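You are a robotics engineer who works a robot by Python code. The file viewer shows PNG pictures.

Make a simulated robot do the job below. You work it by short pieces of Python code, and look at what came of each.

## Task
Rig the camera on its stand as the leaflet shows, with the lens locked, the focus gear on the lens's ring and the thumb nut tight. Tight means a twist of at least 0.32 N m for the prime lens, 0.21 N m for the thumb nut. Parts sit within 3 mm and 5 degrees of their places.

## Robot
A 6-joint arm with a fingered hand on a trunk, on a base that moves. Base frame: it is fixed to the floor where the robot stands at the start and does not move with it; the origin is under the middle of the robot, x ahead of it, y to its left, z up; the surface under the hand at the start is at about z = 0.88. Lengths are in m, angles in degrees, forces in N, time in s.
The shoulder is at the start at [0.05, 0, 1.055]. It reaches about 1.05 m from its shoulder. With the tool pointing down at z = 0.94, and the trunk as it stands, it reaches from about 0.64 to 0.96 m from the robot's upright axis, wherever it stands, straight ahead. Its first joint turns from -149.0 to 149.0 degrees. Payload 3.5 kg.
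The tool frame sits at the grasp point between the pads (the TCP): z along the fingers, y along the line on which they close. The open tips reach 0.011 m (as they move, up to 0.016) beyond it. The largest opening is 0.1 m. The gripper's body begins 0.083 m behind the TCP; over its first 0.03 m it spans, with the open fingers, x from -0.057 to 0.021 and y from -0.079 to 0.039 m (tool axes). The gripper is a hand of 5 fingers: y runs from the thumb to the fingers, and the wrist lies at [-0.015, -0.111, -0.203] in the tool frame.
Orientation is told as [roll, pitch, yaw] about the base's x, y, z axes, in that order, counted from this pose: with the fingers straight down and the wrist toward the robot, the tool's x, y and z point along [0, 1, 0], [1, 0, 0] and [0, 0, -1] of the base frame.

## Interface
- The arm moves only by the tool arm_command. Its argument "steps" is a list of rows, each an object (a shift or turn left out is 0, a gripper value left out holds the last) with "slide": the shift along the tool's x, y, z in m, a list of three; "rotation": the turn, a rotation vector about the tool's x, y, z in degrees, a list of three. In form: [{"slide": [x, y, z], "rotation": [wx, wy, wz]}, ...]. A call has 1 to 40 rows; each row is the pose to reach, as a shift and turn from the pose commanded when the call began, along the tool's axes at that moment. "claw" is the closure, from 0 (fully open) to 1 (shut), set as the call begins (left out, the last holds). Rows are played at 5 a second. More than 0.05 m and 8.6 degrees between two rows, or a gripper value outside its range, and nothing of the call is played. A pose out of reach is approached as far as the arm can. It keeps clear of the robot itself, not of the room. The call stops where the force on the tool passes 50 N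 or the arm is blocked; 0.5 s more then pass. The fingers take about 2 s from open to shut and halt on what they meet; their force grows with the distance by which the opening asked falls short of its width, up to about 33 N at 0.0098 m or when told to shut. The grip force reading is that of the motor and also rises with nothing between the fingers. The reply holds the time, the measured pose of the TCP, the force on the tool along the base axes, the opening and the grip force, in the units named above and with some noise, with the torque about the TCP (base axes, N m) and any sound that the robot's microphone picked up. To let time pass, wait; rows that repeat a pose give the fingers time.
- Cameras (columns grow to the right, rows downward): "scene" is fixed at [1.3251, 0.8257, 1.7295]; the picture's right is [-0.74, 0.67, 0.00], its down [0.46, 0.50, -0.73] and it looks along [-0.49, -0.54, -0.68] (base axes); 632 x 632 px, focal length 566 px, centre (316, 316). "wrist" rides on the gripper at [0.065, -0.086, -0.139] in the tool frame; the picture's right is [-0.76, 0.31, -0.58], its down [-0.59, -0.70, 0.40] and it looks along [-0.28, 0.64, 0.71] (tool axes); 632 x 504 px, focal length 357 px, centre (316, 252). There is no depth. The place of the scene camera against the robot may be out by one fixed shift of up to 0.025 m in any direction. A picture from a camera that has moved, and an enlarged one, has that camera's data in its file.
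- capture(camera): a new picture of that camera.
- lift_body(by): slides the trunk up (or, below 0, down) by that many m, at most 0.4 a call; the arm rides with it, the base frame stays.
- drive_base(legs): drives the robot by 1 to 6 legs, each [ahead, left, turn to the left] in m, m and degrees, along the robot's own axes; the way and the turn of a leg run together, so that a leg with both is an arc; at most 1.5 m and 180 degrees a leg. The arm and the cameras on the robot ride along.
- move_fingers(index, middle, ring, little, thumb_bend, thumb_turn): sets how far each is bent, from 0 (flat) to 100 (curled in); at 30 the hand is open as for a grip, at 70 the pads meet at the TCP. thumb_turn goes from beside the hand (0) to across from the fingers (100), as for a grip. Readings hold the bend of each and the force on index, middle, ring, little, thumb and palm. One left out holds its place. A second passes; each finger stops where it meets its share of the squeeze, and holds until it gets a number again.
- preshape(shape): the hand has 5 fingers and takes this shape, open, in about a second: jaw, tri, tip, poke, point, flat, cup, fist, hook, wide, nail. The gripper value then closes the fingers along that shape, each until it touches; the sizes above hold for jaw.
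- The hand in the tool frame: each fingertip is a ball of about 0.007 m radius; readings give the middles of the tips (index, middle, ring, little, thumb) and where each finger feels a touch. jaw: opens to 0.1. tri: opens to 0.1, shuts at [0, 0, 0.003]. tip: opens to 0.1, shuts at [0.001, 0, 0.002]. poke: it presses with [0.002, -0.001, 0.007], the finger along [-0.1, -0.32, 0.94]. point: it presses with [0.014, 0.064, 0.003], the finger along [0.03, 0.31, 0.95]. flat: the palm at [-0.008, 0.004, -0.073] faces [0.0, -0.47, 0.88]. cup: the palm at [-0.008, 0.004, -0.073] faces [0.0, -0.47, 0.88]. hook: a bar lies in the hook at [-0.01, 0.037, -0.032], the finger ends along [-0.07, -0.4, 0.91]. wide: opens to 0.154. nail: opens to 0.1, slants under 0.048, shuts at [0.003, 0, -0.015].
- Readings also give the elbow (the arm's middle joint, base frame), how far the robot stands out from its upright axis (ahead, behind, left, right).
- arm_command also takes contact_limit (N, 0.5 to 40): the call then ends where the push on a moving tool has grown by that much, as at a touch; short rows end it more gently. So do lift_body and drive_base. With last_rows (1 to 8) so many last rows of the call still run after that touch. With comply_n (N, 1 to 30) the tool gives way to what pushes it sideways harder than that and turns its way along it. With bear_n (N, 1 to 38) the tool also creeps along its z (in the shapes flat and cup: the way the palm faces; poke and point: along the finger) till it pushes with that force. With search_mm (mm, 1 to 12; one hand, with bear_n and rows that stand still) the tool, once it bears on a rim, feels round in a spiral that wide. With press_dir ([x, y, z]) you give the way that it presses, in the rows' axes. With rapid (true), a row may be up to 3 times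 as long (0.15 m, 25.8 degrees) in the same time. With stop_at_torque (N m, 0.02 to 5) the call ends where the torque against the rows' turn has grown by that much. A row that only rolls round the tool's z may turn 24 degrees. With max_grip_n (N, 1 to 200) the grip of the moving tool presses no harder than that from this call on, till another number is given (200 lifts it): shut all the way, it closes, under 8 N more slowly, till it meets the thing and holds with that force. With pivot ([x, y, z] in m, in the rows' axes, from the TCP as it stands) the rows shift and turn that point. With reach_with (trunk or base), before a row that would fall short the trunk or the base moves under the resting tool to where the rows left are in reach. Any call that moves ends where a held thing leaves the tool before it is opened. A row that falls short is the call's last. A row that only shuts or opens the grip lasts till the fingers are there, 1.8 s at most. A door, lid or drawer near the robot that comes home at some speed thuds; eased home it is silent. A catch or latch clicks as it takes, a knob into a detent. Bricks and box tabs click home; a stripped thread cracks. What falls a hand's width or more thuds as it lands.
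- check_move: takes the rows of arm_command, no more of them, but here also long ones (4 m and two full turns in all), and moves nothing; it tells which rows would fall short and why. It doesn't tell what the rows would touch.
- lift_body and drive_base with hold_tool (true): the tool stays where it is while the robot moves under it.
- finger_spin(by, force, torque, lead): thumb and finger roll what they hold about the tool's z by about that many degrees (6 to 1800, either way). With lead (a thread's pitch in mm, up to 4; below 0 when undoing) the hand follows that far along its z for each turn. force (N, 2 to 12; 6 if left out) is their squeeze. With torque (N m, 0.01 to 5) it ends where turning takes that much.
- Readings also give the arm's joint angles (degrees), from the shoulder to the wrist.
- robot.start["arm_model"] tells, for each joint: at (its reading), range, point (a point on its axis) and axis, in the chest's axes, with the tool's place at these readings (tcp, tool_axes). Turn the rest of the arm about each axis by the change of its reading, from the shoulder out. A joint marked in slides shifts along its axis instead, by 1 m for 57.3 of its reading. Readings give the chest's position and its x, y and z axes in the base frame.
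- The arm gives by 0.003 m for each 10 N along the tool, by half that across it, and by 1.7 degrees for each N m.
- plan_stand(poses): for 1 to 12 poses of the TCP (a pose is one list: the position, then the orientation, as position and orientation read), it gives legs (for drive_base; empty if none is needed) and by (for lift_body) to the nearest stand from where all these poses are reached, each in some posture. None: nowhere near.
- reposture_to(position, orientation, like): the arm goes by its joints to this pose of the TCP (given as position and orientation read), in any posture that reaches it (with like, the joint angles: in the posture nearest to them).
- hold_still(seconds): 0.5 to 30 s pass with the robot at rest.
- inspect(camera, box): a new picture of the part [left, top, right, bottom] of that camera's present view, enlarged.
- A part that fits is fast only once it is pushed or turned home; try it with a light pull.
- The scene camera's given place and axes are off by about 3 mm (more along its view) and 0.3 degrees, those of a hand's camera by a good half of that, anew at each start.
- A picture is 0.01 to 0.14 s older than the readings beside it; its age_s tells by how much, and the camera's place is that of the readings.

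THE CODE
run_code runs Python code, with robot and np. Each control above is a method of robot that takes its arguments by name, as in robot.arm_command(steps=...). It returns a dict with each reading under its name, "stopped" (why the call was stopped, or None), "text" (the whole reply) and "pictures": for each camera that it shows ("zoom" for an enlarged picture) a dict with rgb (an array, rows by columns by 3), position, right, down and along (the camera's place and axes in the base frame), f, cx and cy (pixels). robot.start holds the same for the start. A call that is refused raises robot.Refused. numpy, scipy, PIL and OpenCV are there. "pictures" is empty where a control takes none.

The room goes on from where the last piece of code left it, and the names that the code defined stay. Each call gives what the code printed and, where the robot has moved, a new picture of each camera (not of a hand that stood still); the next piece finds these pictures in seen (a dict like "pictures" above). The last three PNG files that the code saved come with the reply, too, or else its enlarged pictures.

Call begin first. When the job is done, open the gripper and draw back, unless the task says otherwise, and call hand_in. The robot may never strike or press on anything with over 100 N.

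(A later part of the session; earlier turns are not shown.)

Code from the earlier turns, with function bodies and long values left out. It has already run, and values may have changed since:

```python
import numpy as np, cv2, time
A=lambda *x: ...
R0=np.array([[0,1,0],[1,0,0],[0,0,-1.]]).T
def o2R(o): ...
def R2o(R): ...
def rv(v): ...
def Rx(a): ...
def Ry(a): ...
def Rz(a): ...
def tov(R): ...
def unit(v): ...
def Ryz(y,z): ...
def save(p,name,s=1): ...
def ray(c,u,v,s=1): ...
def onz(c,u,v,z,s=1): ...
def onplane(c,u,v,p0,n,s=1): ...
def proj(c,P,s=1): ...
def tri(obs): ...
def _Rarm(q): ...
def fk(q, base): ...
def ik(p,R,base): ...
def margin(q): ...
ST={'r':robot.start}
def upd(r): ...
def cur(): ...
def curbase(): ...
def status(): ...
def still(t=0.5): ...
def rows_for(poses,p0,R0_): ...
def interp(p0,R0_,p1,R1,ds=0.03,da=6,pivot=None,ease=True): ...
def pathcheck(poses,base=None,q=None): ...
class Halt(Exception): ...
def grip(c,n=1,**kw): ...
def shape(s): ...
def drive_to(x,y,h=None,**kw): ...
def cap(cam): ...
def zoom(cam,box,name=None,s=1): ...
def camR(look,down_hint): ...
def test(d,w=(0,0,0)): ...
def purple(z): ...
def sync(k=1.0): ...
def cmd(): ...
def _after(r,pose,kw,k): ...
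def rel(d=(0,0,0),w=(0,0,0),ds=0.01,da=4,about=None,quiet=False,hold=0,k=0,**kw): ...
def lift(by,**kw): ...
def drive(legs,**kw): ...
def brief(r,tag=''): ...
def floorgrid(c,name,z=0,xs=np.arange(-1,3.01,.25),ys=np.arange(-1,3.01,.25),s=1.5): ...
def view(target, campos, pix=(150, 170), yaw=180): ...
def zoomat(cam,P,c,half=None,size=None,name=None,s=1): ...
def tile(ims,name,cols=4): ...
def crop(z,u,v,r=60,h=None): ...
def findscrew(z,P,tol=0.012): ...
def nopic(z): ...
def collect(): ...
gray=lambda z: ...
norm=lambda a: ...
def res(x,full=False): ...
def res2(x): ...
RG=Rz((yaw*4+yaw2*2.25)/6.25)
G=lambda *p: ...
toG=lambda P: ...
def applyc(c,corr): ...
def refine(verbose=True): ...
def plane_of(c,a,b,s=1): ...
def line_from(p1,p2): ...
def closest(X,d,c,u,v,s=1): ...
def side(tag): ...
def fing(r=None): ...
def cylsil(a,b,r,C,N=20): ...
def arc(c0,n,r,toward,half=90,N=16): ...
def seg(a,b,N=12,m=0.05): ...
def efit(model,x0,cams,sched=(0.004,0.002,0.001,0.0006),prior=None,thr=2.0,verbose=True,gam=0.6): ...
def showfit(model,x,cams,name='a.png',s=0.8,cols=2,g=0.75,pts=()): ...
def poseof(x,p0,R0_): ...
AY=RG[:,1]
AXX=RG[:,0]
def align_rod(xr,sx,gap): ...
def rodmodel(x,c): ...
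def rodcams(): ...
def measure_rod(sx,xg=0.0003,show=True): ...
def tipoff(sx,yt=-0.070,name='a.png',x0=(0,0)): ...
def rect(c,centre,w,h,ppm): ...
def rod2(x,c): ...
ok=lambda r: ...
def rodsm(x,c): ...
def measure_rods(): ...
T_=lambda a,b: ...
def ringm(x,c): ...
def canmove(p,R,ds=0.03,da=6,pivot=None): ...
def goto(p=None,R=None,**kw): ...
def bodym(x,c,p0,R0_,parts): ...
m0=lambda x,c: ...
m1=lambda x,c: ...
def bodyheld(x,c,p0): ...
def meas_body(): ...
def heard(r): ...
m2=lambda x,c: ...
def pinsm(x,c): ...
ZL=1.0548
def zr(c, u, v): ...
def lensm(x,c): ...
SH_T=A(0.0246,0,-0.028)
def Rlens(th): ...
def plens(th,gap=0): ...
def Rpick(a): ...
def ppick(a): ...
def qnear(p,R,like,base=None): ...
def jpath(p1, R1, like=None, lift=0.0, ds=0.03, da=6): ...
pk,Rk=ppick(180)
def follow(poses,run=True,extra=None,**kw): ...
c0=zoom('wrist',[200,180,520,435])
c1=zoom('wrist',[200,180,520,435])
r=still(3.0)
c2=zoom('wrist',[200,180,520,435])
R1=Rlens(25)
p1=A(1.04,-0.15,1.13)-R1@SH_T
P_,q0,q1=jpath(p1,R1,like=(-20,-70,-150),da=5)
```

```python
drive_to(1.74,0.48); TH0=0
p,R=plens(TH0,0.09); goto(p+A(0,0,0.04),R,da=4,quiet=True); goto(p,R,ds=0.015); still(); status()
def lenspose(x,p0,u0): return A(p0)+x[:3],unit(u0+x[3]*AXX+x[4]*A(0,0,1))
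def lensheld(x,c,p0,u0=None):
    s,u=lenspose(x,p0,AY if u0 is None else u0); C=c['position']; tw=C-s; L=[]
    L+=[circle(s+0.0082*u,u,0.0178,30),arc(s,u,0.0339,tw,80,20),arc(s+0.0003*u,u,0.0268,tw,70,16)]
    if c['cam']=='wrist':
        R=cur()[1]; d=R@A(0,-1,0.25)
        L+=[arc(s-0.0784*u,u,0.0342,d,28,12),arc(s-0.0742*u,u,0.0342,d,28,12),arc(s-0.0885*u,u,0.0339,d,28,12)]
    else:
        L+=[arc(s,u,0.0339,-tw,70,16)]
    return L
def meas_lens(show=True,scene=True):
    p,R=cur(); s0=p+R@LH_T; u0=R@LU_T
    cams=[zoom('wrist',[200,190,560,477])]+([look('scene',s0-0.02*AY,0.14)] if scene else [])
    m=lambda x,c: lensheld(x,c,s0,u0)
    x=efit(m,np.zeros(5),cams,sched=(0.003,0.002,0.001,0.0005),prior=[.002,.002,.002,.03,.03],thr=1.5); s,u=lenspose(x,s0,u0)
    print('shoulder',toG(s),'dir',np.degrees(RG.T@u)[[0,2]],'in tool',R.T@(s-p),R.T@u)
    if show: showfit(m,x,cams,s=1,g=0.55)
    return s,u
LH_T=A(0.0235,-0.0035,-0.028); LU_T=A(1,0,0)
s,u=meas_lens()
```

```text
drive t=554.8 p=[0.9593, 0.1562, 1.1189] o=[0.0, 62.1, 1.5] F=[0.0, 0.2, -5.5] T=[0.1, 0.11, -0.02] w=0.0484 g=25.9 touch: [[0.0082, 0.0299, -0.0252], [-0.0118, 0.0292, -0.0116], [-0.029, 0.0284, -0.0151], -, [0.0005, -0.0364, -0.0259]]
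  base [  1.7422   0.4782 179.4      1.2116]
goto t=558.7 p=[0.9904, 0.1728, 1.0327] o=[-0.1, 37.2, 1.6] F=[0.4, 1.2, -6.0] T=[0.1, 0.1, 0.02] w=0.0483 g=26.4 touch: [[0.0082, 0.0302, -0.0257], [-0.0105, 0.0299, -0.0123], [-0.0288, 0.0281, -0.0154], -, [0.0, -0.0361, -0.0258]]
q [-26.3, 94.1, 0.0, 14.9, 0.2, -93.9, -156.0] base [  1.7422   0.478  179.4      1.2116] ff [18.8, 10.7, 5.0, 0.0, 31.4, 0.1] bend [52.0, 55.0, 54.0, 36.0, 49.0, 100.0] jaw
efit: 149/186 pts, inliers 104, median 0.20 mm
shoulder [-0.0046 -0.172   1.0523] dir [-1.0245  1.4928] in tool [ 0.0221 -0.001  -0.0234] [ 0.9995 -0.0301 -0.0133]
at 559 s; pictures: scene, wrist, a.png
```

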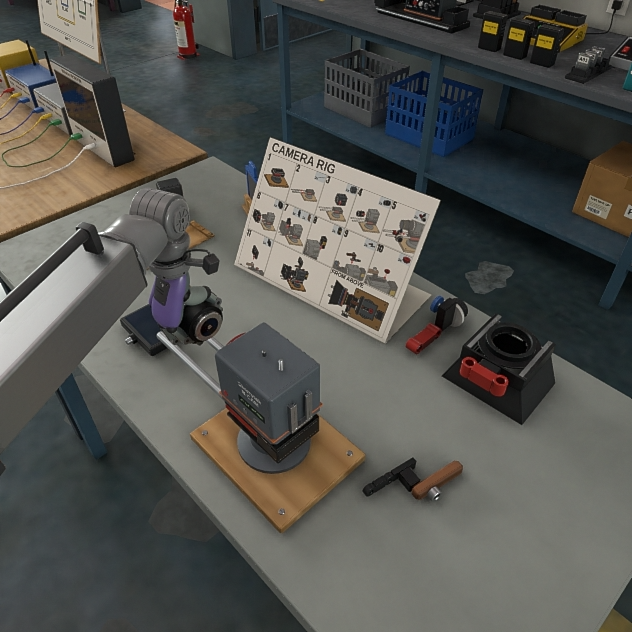

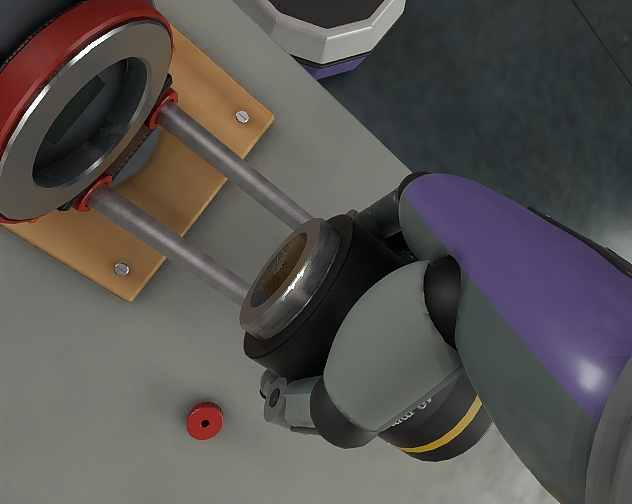

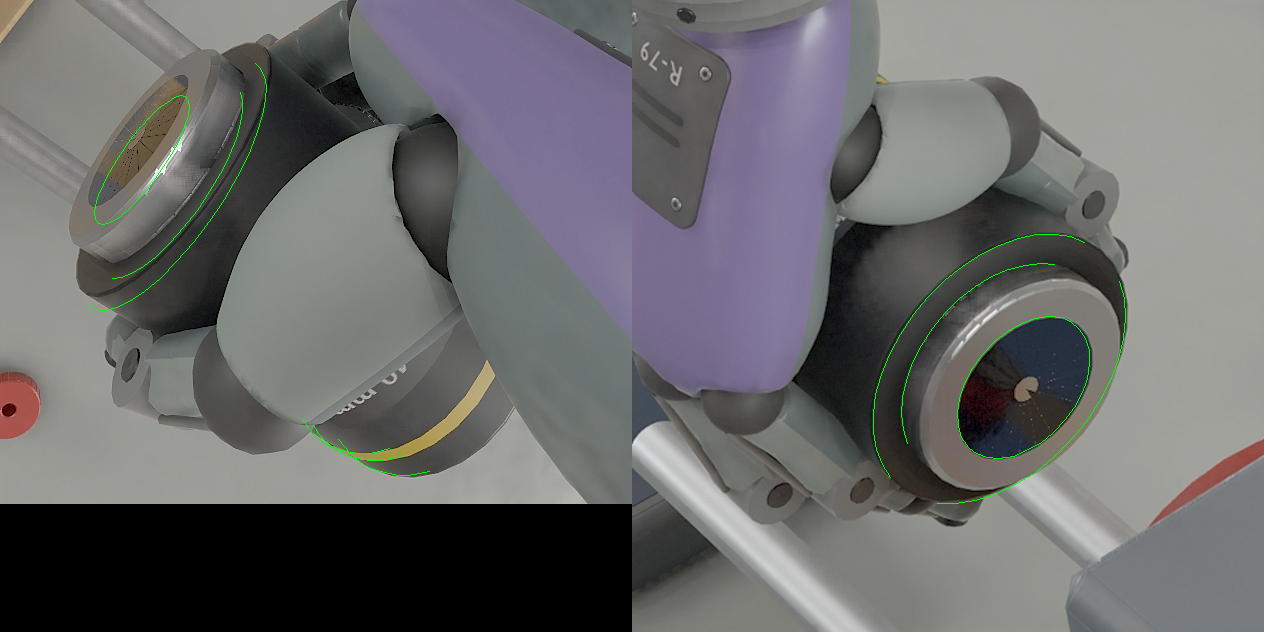

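```python
def lensheld(x,c,p0,u0=None):
    s,u=lenspose(x,p0,AY if u0 is None else u0); C=c['position']; tw=C-s; L=[]
    L+=[circle(s+0.0082*u,u,0.0178,30),arc(s,u,0.0339,tw,80,20),arc(s+0.0003*u,u,0.0268,tw,70,16)]
    if c['cam']=='wrist':
        d=cur()[1]@A(0,-0.93,-0.36)
        L+=[arc(s-0.0784*u,u,0.0342,d,42,16),arc(s-0.0742*u,u,0.0342,d,42,16),arc(s-0.0885*u,u,0.0339,cur()[1]@A(0,-0.8,-0.6),28,12)]
    else:
        L+=[arc(s,u,0.0339,-tw,70,16)]
    return L
p,R=cur(); cams=[zoom('wrist',[200,190,560,477]),look('scene',p+R@LH_T-0.02*AY,0.14)]
X,e=tri([(cams[0],137,133),(cams[1],395,388)]); print(e,R.T@(X-0.0082*AY-p)); LH_T=R.T@(X-0.0082*AY-p)
s,u=meas_lens()
```

```text
[0.64, 0.64] [ 0.0286 -0.0027 -0.0316]
efit: 188/194 pts, inliers 155, median 0.10 mm
shoulder [-0.002  -0.167   1.0577] dir [-0.6754  0.8428] in tool [ 0.027  -0.0022 -0.0293] [ 0.9998 -0.0184 -0.008 ]
at 559 s; pictures: a.png
```

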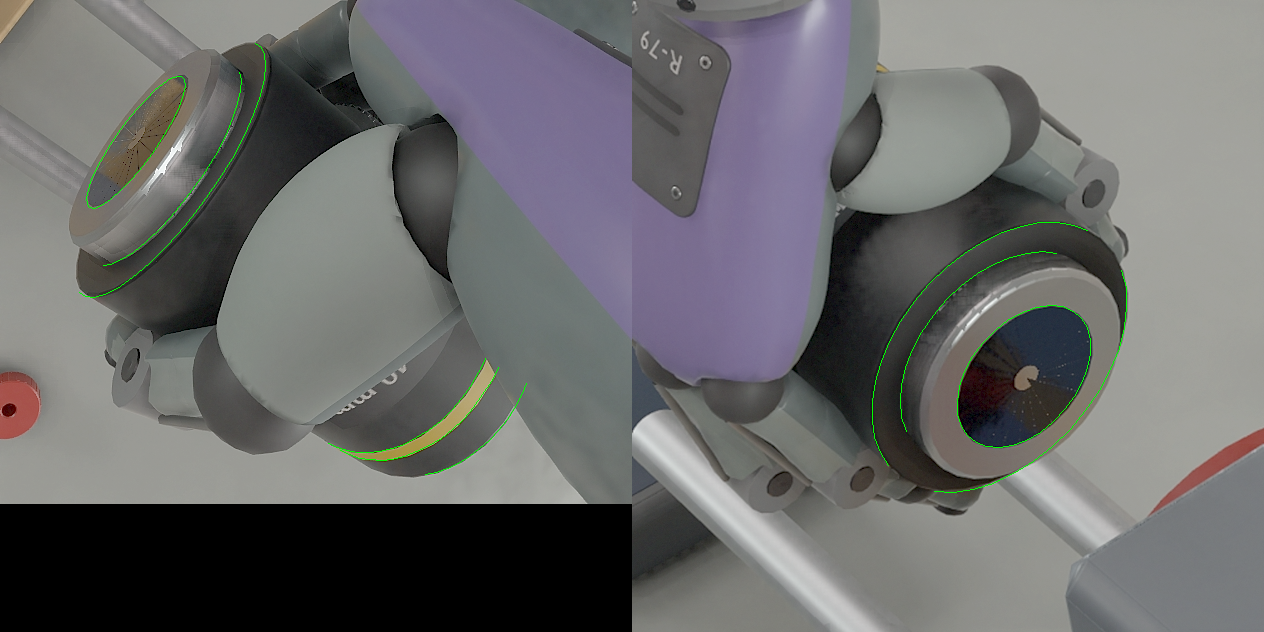

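```python
p,R=cur(); LH_T=R.T@(s-p); LU_T=R.T@u
rel(G(0,-0.13,ZL)-s,np.degrees(np.cross(u,AY)),about=s,ds=0.008); still()
s,u=meas_lens(show=False)
c=cap('wrist'); rm=lambda x,c:[arc(G(x[0],-0.08+x[2],ZL+x[1]),AY,r,A(0,0,-1),150,40) for r in (0.0399,0.0267)]
zc=zoom('wrist',[0,0,370,295]); xm=efit(rm,[0,0,0],[zc],sched=(0.002,0.001,0.0005),prior=[.001,.001,.001]); print('ring',xm*1000)
draw(bright(zc,.6),'a.png',rm(xm,zc)+[circle(s+0.0082*u,u,0.0178,30)],s=1.2)
```

```text
rel t=560.7 p=[0.9925, 0.2096, 1.0307] o=[-1.1, 36.8, 0.6] F=[-0.8, -0.5, -5.4] T=[0.09, 0.04, 0.0] w=0.0483 g=25.7 touch: [[0.0085, 0.0301, -0.0264], [-0.0106, 0.0301, -0.0114], [-0.0284, 0.0275, -0.0165], -, [0.0001, -0.0374, -0.0255]]
efit: 182/194 pts, inliers 142, median 0.15 mm
shoulder [-0.0005 -0.1305  1.0542] dir [ 0.5626 -0.0417] in tool [ 0.0265 -0.0031 -0.0279] [ 0.9999 -0.0058 -0.0139]
efit: 68/80 pts, inliers 53, median 0.12 mm
ring [-0.3754  5.1977 -0.1333]
at 561 s; pictures: scene, wrist, a.png
```

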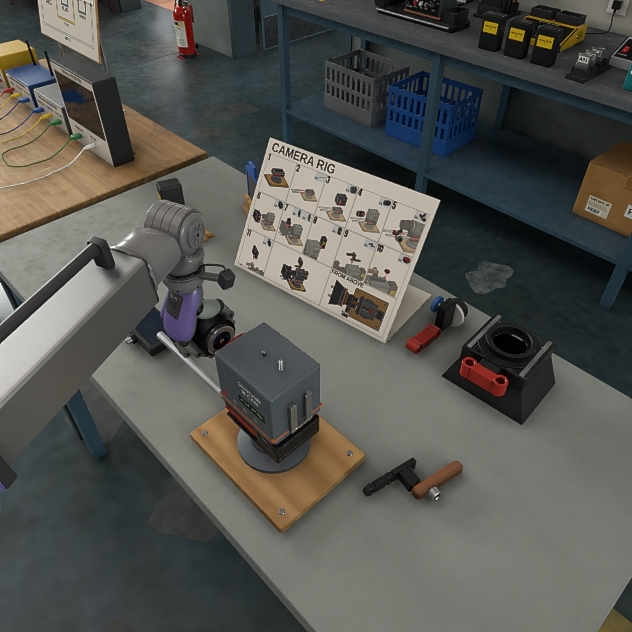

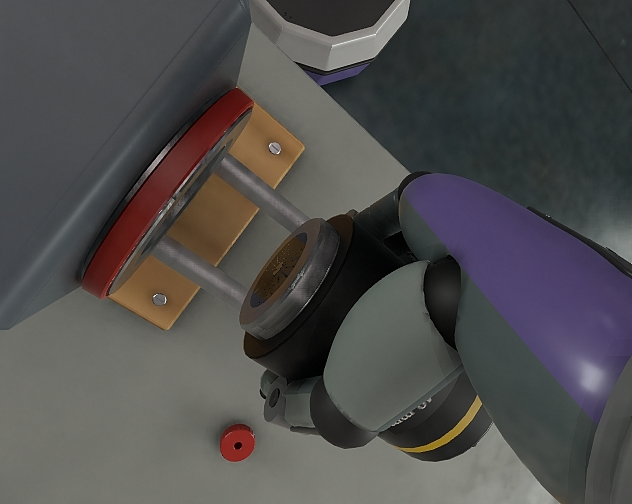

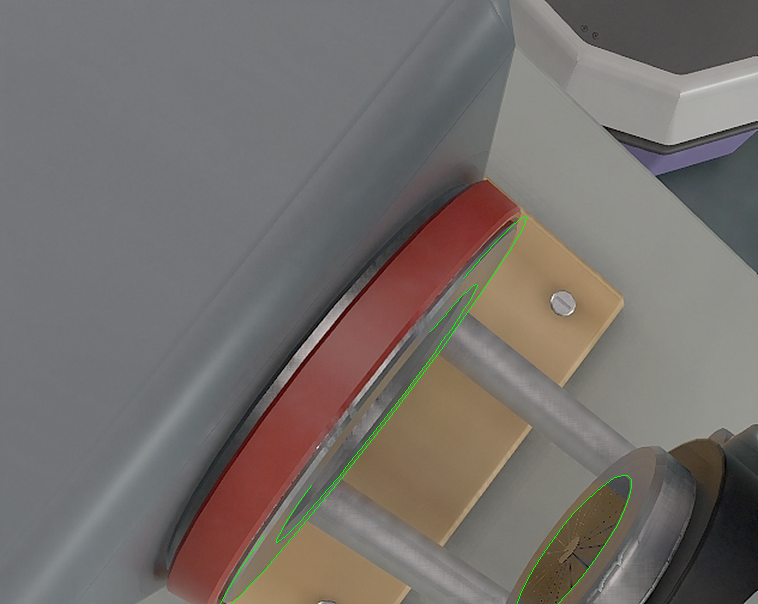

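```python
p,R=cur(); LH_T=(LH_T+R.T@(s-p))/2; LU_T=unit(LU_T+R.T@u)
def lensnow():
    p,R=cur(); s=p+R@LH_T; u=R@LU_T; r=ST['r']; F=A(r.get('mean force',r['contact_force'])); Tq=A(r['torque'])+np.cross(p-s,F)
    print('shoulder',toG(s),'dir',np.degrees(RG.T@u)[[0,2]].round(1),'F',RG.T@(F+A(0,0,5.3)),'T',RG.T@Tq,heard(r)); return s,u
rel(RG@A(0.0003,0.036,0.0003),ds=0.008,quiet=True); still(); lensnow()
r=rel(AY*0.018,ds=0.0015,contact_limit=5); still(); lensnow()
```

```text
shoulder [-0.0006 -0.0934  1.0543] dir [0.5 0.2] F [-0.099   0.3929  0.15  ] T [ 0.27   -0.0101 -0.0087] []
rel t=566.1 p=[0.9912, 0.2611, 1.0314] o=[-0.8, 37.0, 0.3] F=[1.9, -2.8, -6.9] T=[0.09, 0.1, -0.01] w=0.0483 g=26.1 touch: [[0.008, 0.029, -0.0266], [-0.0101, 0.0297, -0.0118], [-0.0291, 0.0288, -0.0169], -, [-0.0016, -0.0369, -0.0275]] | stopped in row 12: the force on the tool changed by as much as was asked; the commanded pose now lies on the row's line, as far along as the tool got
shoulder [ 0.0008 -0.0792  1.0555] dir [0.5 0.2] F [ 2.0768 -4.0599 -1.74  ] T [ 0.2061 -0.0019  0.1686] []
at 567 s; pictures: scene, wrist
```

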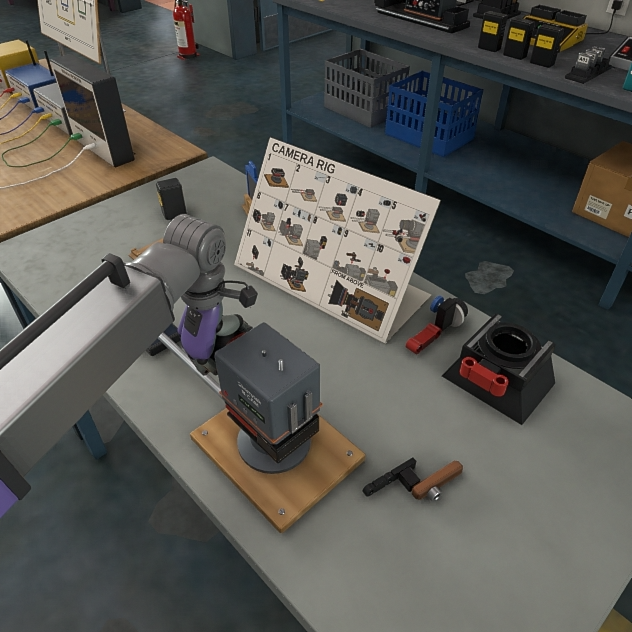

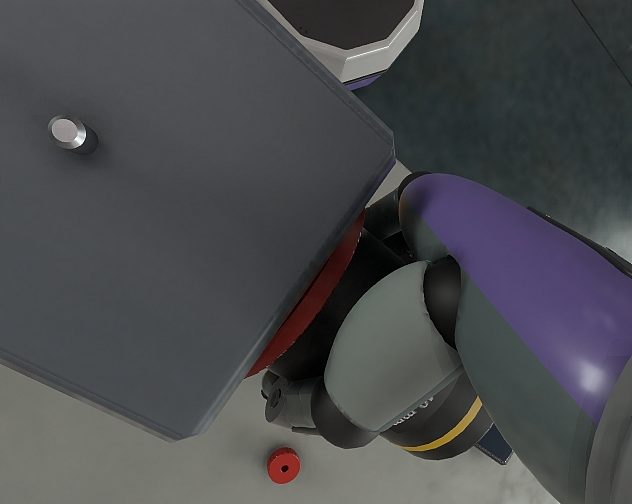

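```python
AXP=G(0,-0.08,ZL); TH=0.0; LOG=[]
def lens_state():
    p,R=cur(); r=ST['r']; F=A(r.get('mean force',r['contact_force'])); Fi=A(r['contact_force'])
    tq=(A(r['torque'])+np.cross(p-AXP,F))@AY
    return RG.T@(F+A(0,0,5.3)),tq
def twist(n,step,stop=0.15,push=5.0,verbose=3):
    global TH
    for i in range(n):
        F,tq=lens_state(); d=RG@A(np.clip(F[0]*0.00018,-.0008,.0008),np.clip((F[1]+push)*0.00025,-.001,.001),np.clip(F[2]*0.00018,-.0008,.0008))
        r=rel(d,AY*step,about=AXP,da=1,hold=2,quiet=True); TH+=step; F,tq=lens_state(); p,R=cur()
        sy=toG(p+R@LH_T)[1]; LOG.append((TH,tq,sy))
        if i%verbose==0 or heard(r) or abs(tq)>stop or r['stopped']: print(f'th {TH:.1f} tq {tq:.3f} F',F.round(1),f'y {sy:.4f}',heard(r),r['stopped'] or '')
        if abs(tq)>stop or r['stopped'] or 'short' in r['text'] or heard(r): return r
twist(15,2.0)
```

```text
th 2.0 tq -0.031 F [ 3.3 -4.1 -1.8] y -0.0802 [] 
th 8.0 tq -0.011 F [-0.2 -5.2 -1.6] y -0.0794 [] 
th 14.0 tq -0.052 F [-0.9 -4.3 -2. ] y -0.0790 [] 
th 20.0 tq 0.017 F [-0.6 -6.8  1.9] y -0.0795 [] 
th 26.0 tq -0.034 F [-1.1 -5.9  0.6] y -0.0783 []
at 580 s; pictures: scene, wrist
```

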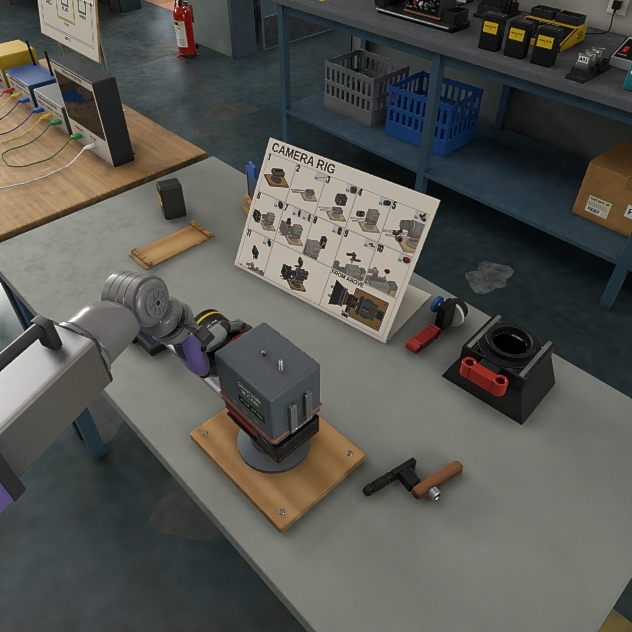

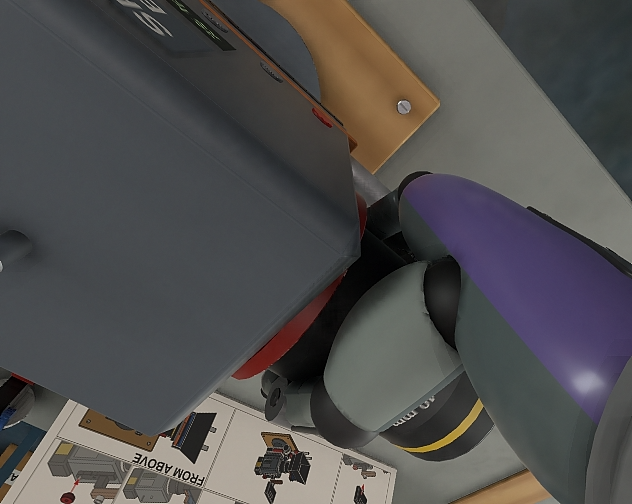

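```python
twist(27,2.0); status()
```

```text
th 32.0 tq -0.089 F [-0.8 -5.7  1.3] y -0.0787 [] 
th 38.0 tq -0.085 F [ 0.8 -5.7  1. ] y -0.0794 [] 
th 44.0 tq -0.145 F [-1.  -5.2  0.7] y -0.0792 [] 
th 48.0 tq -0.196 F [-0.3 -2.5 -1.9] y -0.0787 [] 
q [-24.0, 86.9, 0.0, 5.1, -22.3, -43.3, -147.7] base [  1.7422   0.478  179.4      1.2105] ff [18.5, 10.3, 6.0, 0.0, 29.1, 0.0] bend [54.0, 55.0, 54.0, 36.0, 49.0, 100.0] jaw
at 588 s; pictures: scene, wrist
```

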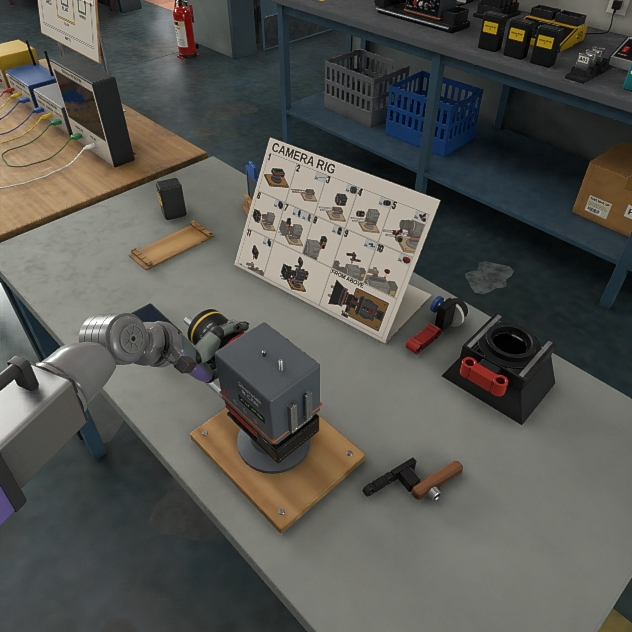

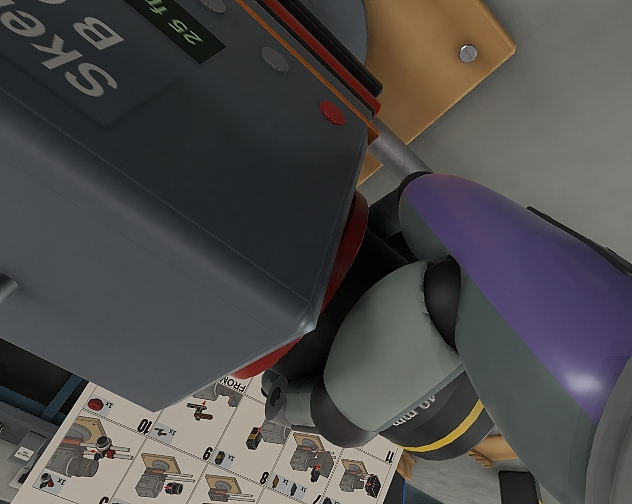

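```python
twist(22,1.5,stop=0.44,push=2.0,verbose=1); status()
```

```text
th 49.5 tq -0.217 F [ 0.2 -2.7 -0. ] y -0.0784 [] 
th 51.0 tq -0.241 F [-0.5 -2.5  1.8] y -0.0783 [] 
th 52.5 tq -0.224 F [-0.5 -2.4 -0.8] y -0.0777 [] 
th 54.0 tq -0.260 F [-0.7 -2.3 -1.2] y -0.0791 [] 
th 55.5 tq -0.292 F [-0.4 -2.3 -2.7] y -0.0784 [] 
th 57.0 tq -0.313 F [ 0.4 -0.8  1.2] y -0.0785 [] 
th 58.5 tq -0.263 F [-1.1 -2.1  3. ] y -0.0780 [] 
th 60.0 tq -0.319 F [-1.2 -2.4 -1.3] y -0.0779 [] 
th 61.5 tq -0.256 F [-0.2 -0.4  1.7] y -0.0776 [] 
th 63.0 tq -0.470 F [ 0.3 -2.5  0.2] y -0.0785 [] 
q [-24.9, 82.1, 0.0, 4.0, -43.3, -28.6, -128.4] base [  1.7422   0.4779 179.4      1.2099] ff [18.6, 10.4, 5.5, 0.1, 31.7, 0.0] bend [52.0, 55.0, 55.0, 36.0, 50.0, 100.0] jaw
at 597 s; pictures: scene, wrist
```

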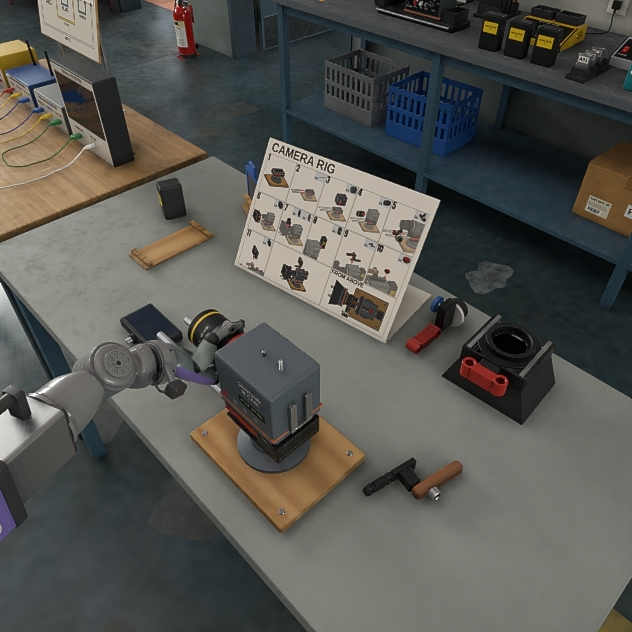

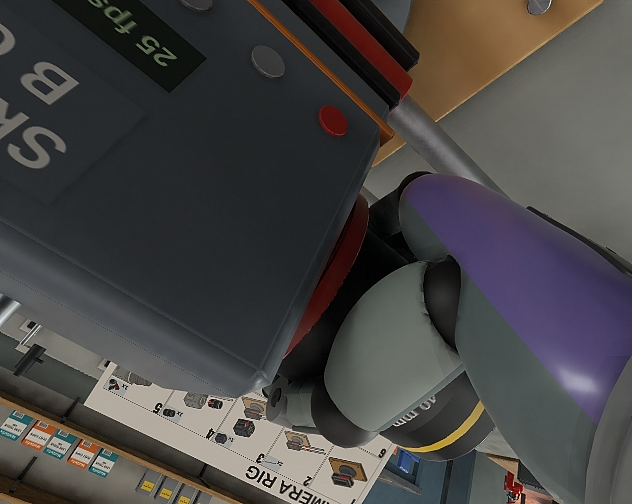

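```python
def avg_tq(n=6):
    v=[]
    for i in range(n):
        r=still(0.5); v.append(lens_state()[1])
        if heard(r): print(heard(r))
    print(np.round(v,2),np.mean(v).round(3),lens_state()[0]); return np.mean(v)
avg_tq(); mute()
```

```text
[-0.43 -0.45 -0.44 -0.44 -0.46 -0.49] -0.453 [ 0.5051 -3.3855 -0.7   ]
at 600 s; pictures: scene, wrist, m.png
```

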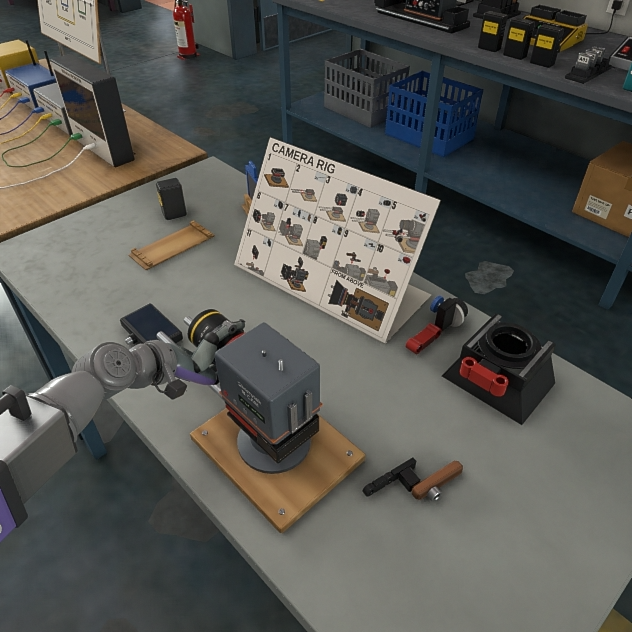

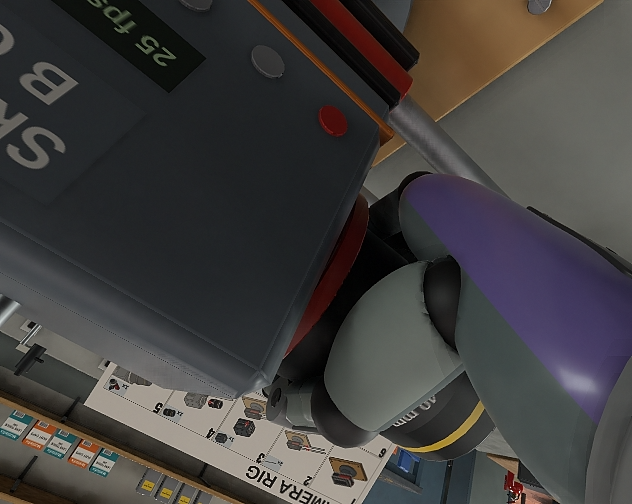

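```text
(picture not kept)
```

```python
twist(1,0.7,stop=0.6,push=2.0,verbose=1); avg_tq(4); mute()
```

```text
th 63.7 tq -0.518 F [-1.6 -2.  -0.8] y -0.0785 [] 
[-0.49 -0.55 -0.43 -0.47] -0.481 [-1.9412 -2.5065 -0.63  ]
at 603 s; pictures: scene, wrist, m.png
```

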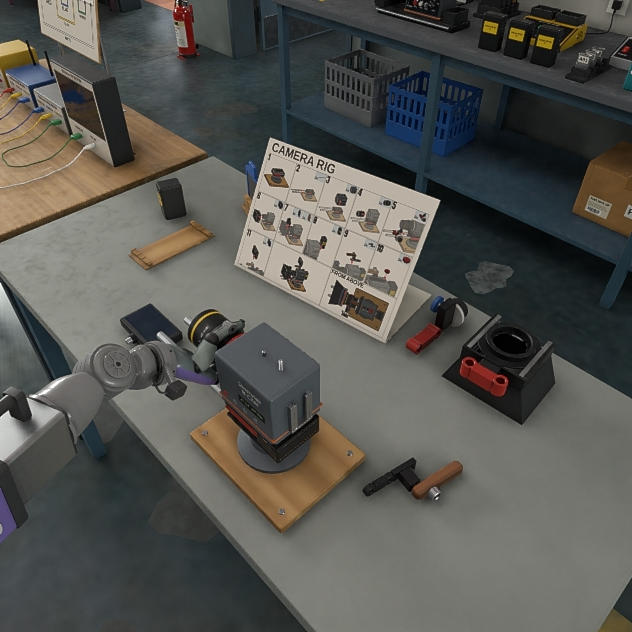

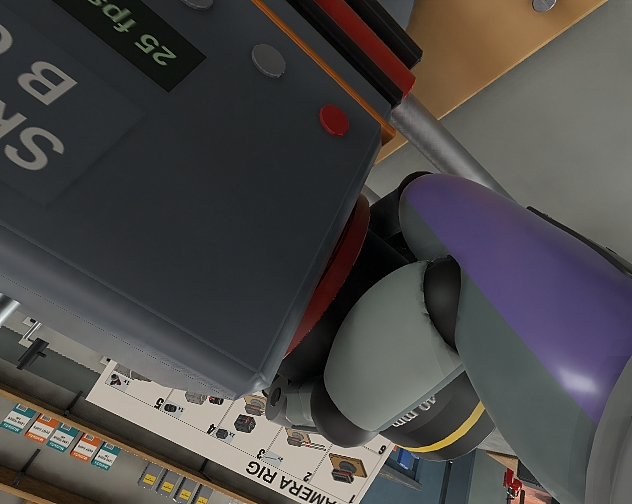

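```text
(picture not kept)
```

```python
twist(2,-1.0,stop=0.6,push=0.0,verbose=1)
for i in range(4):
    r=rel(-AY*0.001,hold=2,quiet=True); F,tq=lens_state(); print(F.round(1),round(tq,2),toG(cur()[0]))
    if F[1]>5: break
rel(AY*0.001*(i),quiet=True)
grip(0.12,n=3); status()
r=rel(AXX*0.10+A(0,0,0.002),ds=0.006,contact_limit=3); still()
```

```text
th 62.7 tq -0.175 F [-1.5 -2.1  0.3] y -0.0787 [] 
th 61.7 tq 0.126 F [ 0.6 -0.6  0.5] y -0.0777 [] 
[-0.2  1.9 -0.6] 0.19 [-0.0311 -0.1049  1.0574]
[ 0.6  5.2 -0.1] 0.23 [-0.0312 -0.1052  1.0574]
grip t=608.3 p=[0.9748, 0.2592, 1.0566] o=[-172.9, 81.1, -170.9] F=[-0.31, 1.49, -0.64] T=[0.0, -0.03, 0.0] w=0.0885 g=0.1 
  ff [0.0, 0.0, 0.0, 0.0, 0.0, 0.1]
q [-25.0, 82.2, 0.0, 4.1, -42.4, -28.9, -129.4] base [  1.7422   0.478  179.4      1.2111] ff [0.0, 0.0, 0.0, 0.0, 0.0, 0.1] bend [35.0, 35.0, 35.0, 31.0, 35.0, 98.0] jaw
rel t=612.4 p=[1.0513, 0.2603, 1.0562] o=[-172.9, 81.1, -170.9] F=[0.4, -0.4, 0.4] T=[0.01, -0.03, 0.0] w=0.0885 g=0.0 out of reach, approached as far as the arm can: row 14 (row 14: joint 3 at its end (1 is at the shoulder); short by 0.007 m and 0.0 degrees)
at 613 s; pictures: scene, wrist
```

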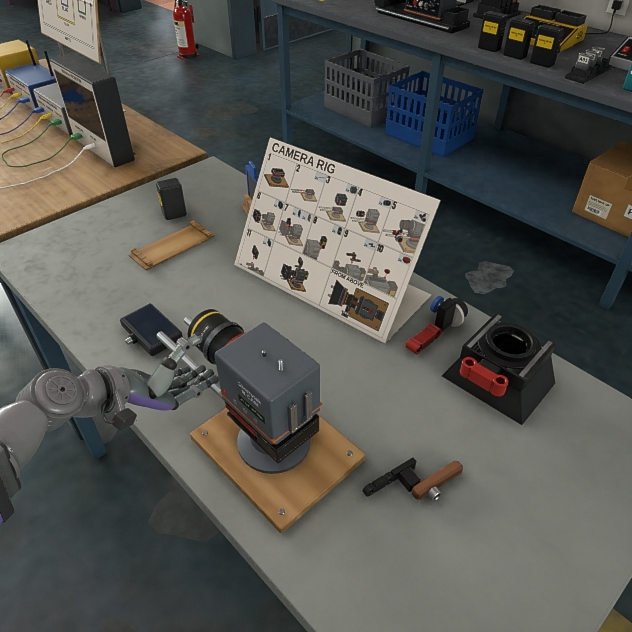

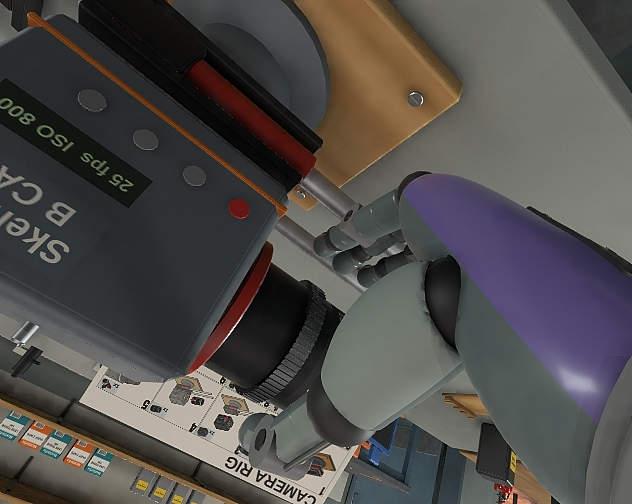

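```python
drive([[-0.09,0,0]],contact_limit=4)
goto(cmd()[0]+A(0,-0.03,0.12),quiet=True)
P_,q0,q1=jpath(A(1.10,0.25,1.23),Rz(180)@R0,like=(0,-70,0)); print(q0.round(),q1.round()); follow(P_); status()
zb=look('scene',G(0,-0.12,ZL),0.16); save(bright(zb,.6),'a.png')
```

```text
drive t=615.4 p=[1.1407, 0.2589, 1.0571] o=[-172.9, 81.2, -170.9] F=[0.0, 1.0, 0.0] T=[0.02, -0.07, 0.0] w=0.0885 g=0.0 
  base [  1.8323   0.4801 179.4      1.2115]
[ -32.   95.    0.    1.  -38.  -43. -135.] [-21. 110.   0.  10. -13. -75.  20.]
32 rows; sweep [1.027  0.1363 1.0921] [1.3158 0.3616 1.38  ] margin 4.5
follow t=625.1 p=[1.0999, 0.2498, 1.2293] o=[0.2, 0.1, -180.0] F=[-0.2, -0.3, 0.4] T=[0.0, 0.02, -0.02] w=0.0885 g=0.1 
q [-21.2, 110.1, 0.0, 9.6, -12.4, -75.2, 20.0] base [  1.8321   0.4801 179.4      1.2115] ff [0.0, 0.0, 0.1, 0.0, 0.0, 0.1] bend [35.0, 35.0, 35.0, 35.0, 35.0, 98.0] jaw
at 625 s; pictures: scene, wrist, a.png
```

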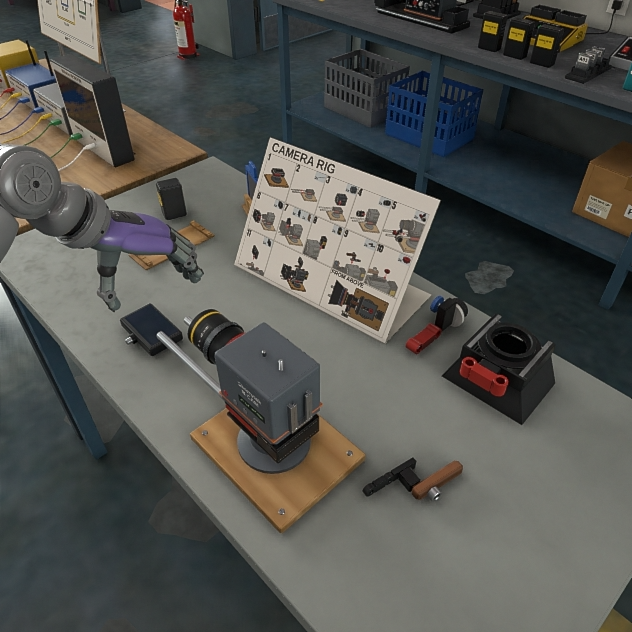

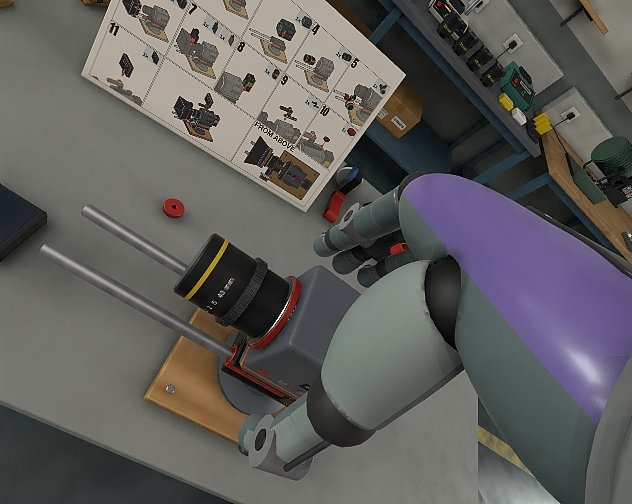

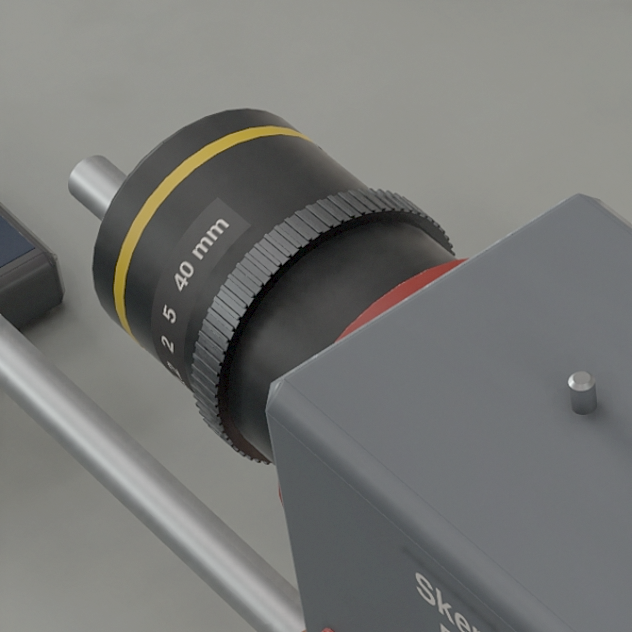

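```python
shape('jaw')
drive_to(1.78,0.66); goto(A(1.12,0.66,1.22),Rz(180)@R0,quiet=True)
drive_to(1.47,0.66)
p,R=view(A(0.56,0.38,0.91),[0.76,0.46,1.20],(170,200),190); print(p,R2o(R)); goto(p+A(0,0,0.05),R,quiet=True); goto(p,R); still(); status()
fa=look('wrist',A(0.56,0.38,0.91),0.2); fb=look('scene',A(0.56,0.37,0.905),0.17); save(bright(fa,.6),'a.png',1.5); save(bright(fb,.6),'b.png',1.4)
```

```text
drive t=627.9 p=[1.0485, 0.428, 1.2293] o=[0.2, 0.1, -180.0] F=[0.2, -0.1, -0.4] T=[0.02, 0.03, 0.01] w=0.1 g=0.2 
  base [  1.7826   0.6596 179.3      1.2095]
drive t=632.9 p=[0.806, 0.6617, 1.2204] o=[0.2, 0.1, -180.0] F=[-0.5, -0.1, -0.7] T=[0.01, 0.01, -0.02] w=0.1 g=0.1 
  base [  1.4654   0.6636 179.6      1.2101]
[0.6596 0.5054 1.0652] [   1.0961   -1.1933 -169.3902]
goto t=636.3 p=[0.6603, 0.5056, 1.0652] o=[1.0, -1.3, -169.5] F=[-0.7, 0.4, 0.9] T=[0.01, 0.0, 0.0] w=0.1 g=0.0 
q [-10.6, 94.8, 0.0, 10.2, 1.4, -56.5, -0.6] base [  1.4657   0.6636 179.6      1.2101] ff [0.0, 0.0, 0.1, 0.1, 0.0, 0.0] bend [30.0, 30.0, 29.0, 30.0, 28.0, 98.0] jaw
at 637 s; pictures: scene, wrist, a.png, b.png
```

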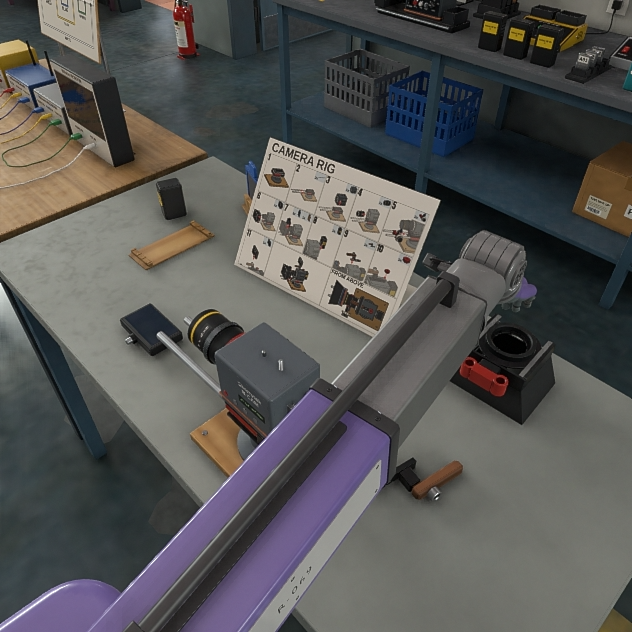

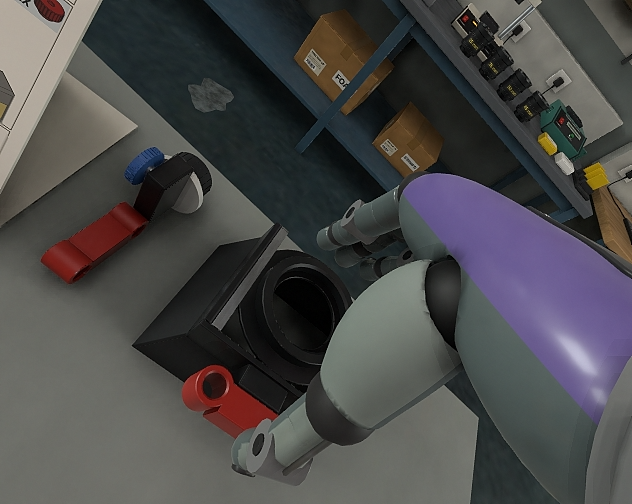

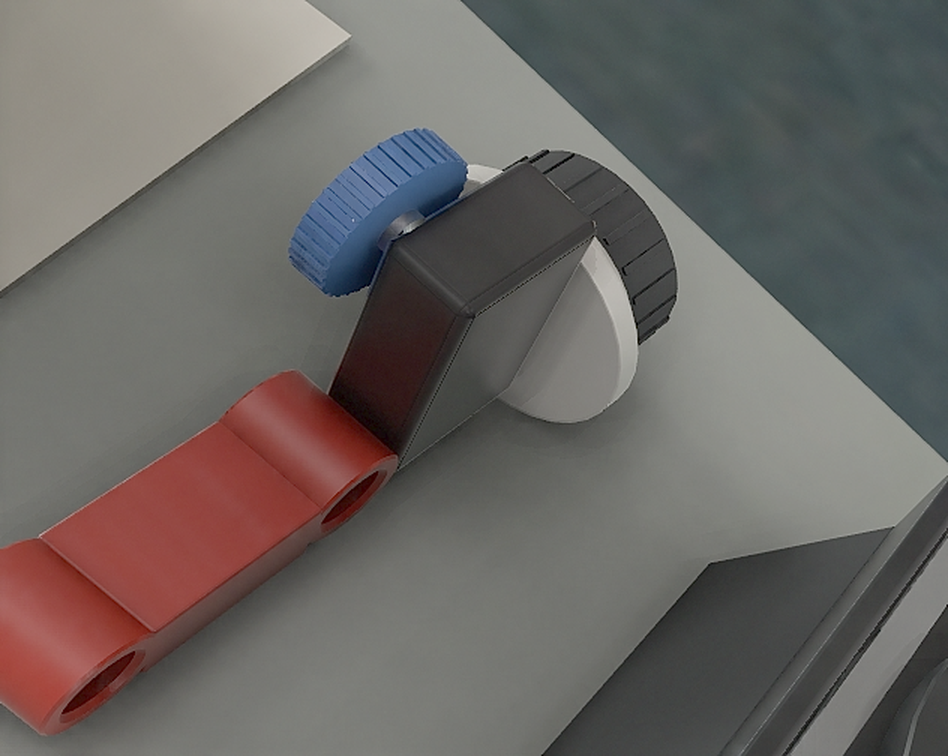

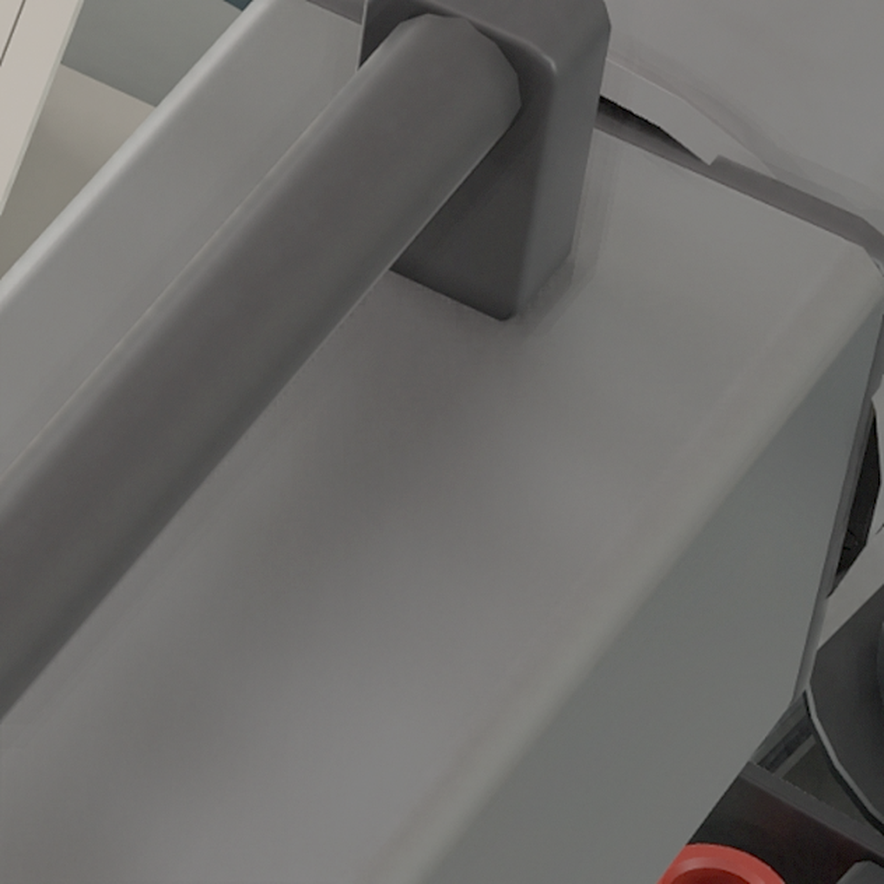

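```python
ma=zoom('wrist',[110,205,400,436]); save(bright(ma,.5),'a.png',1.5)
goto(A(0.85,0.95,1.15),Rz(160)@R0,quiet=True); 
fb=look('scene',A(0.56,0.37,0.905),0.17); save(bright(fb,.6),'b.png',1.4)
```

```text
at 642 s; pictures: scene, wrist, a.png, b.png
```

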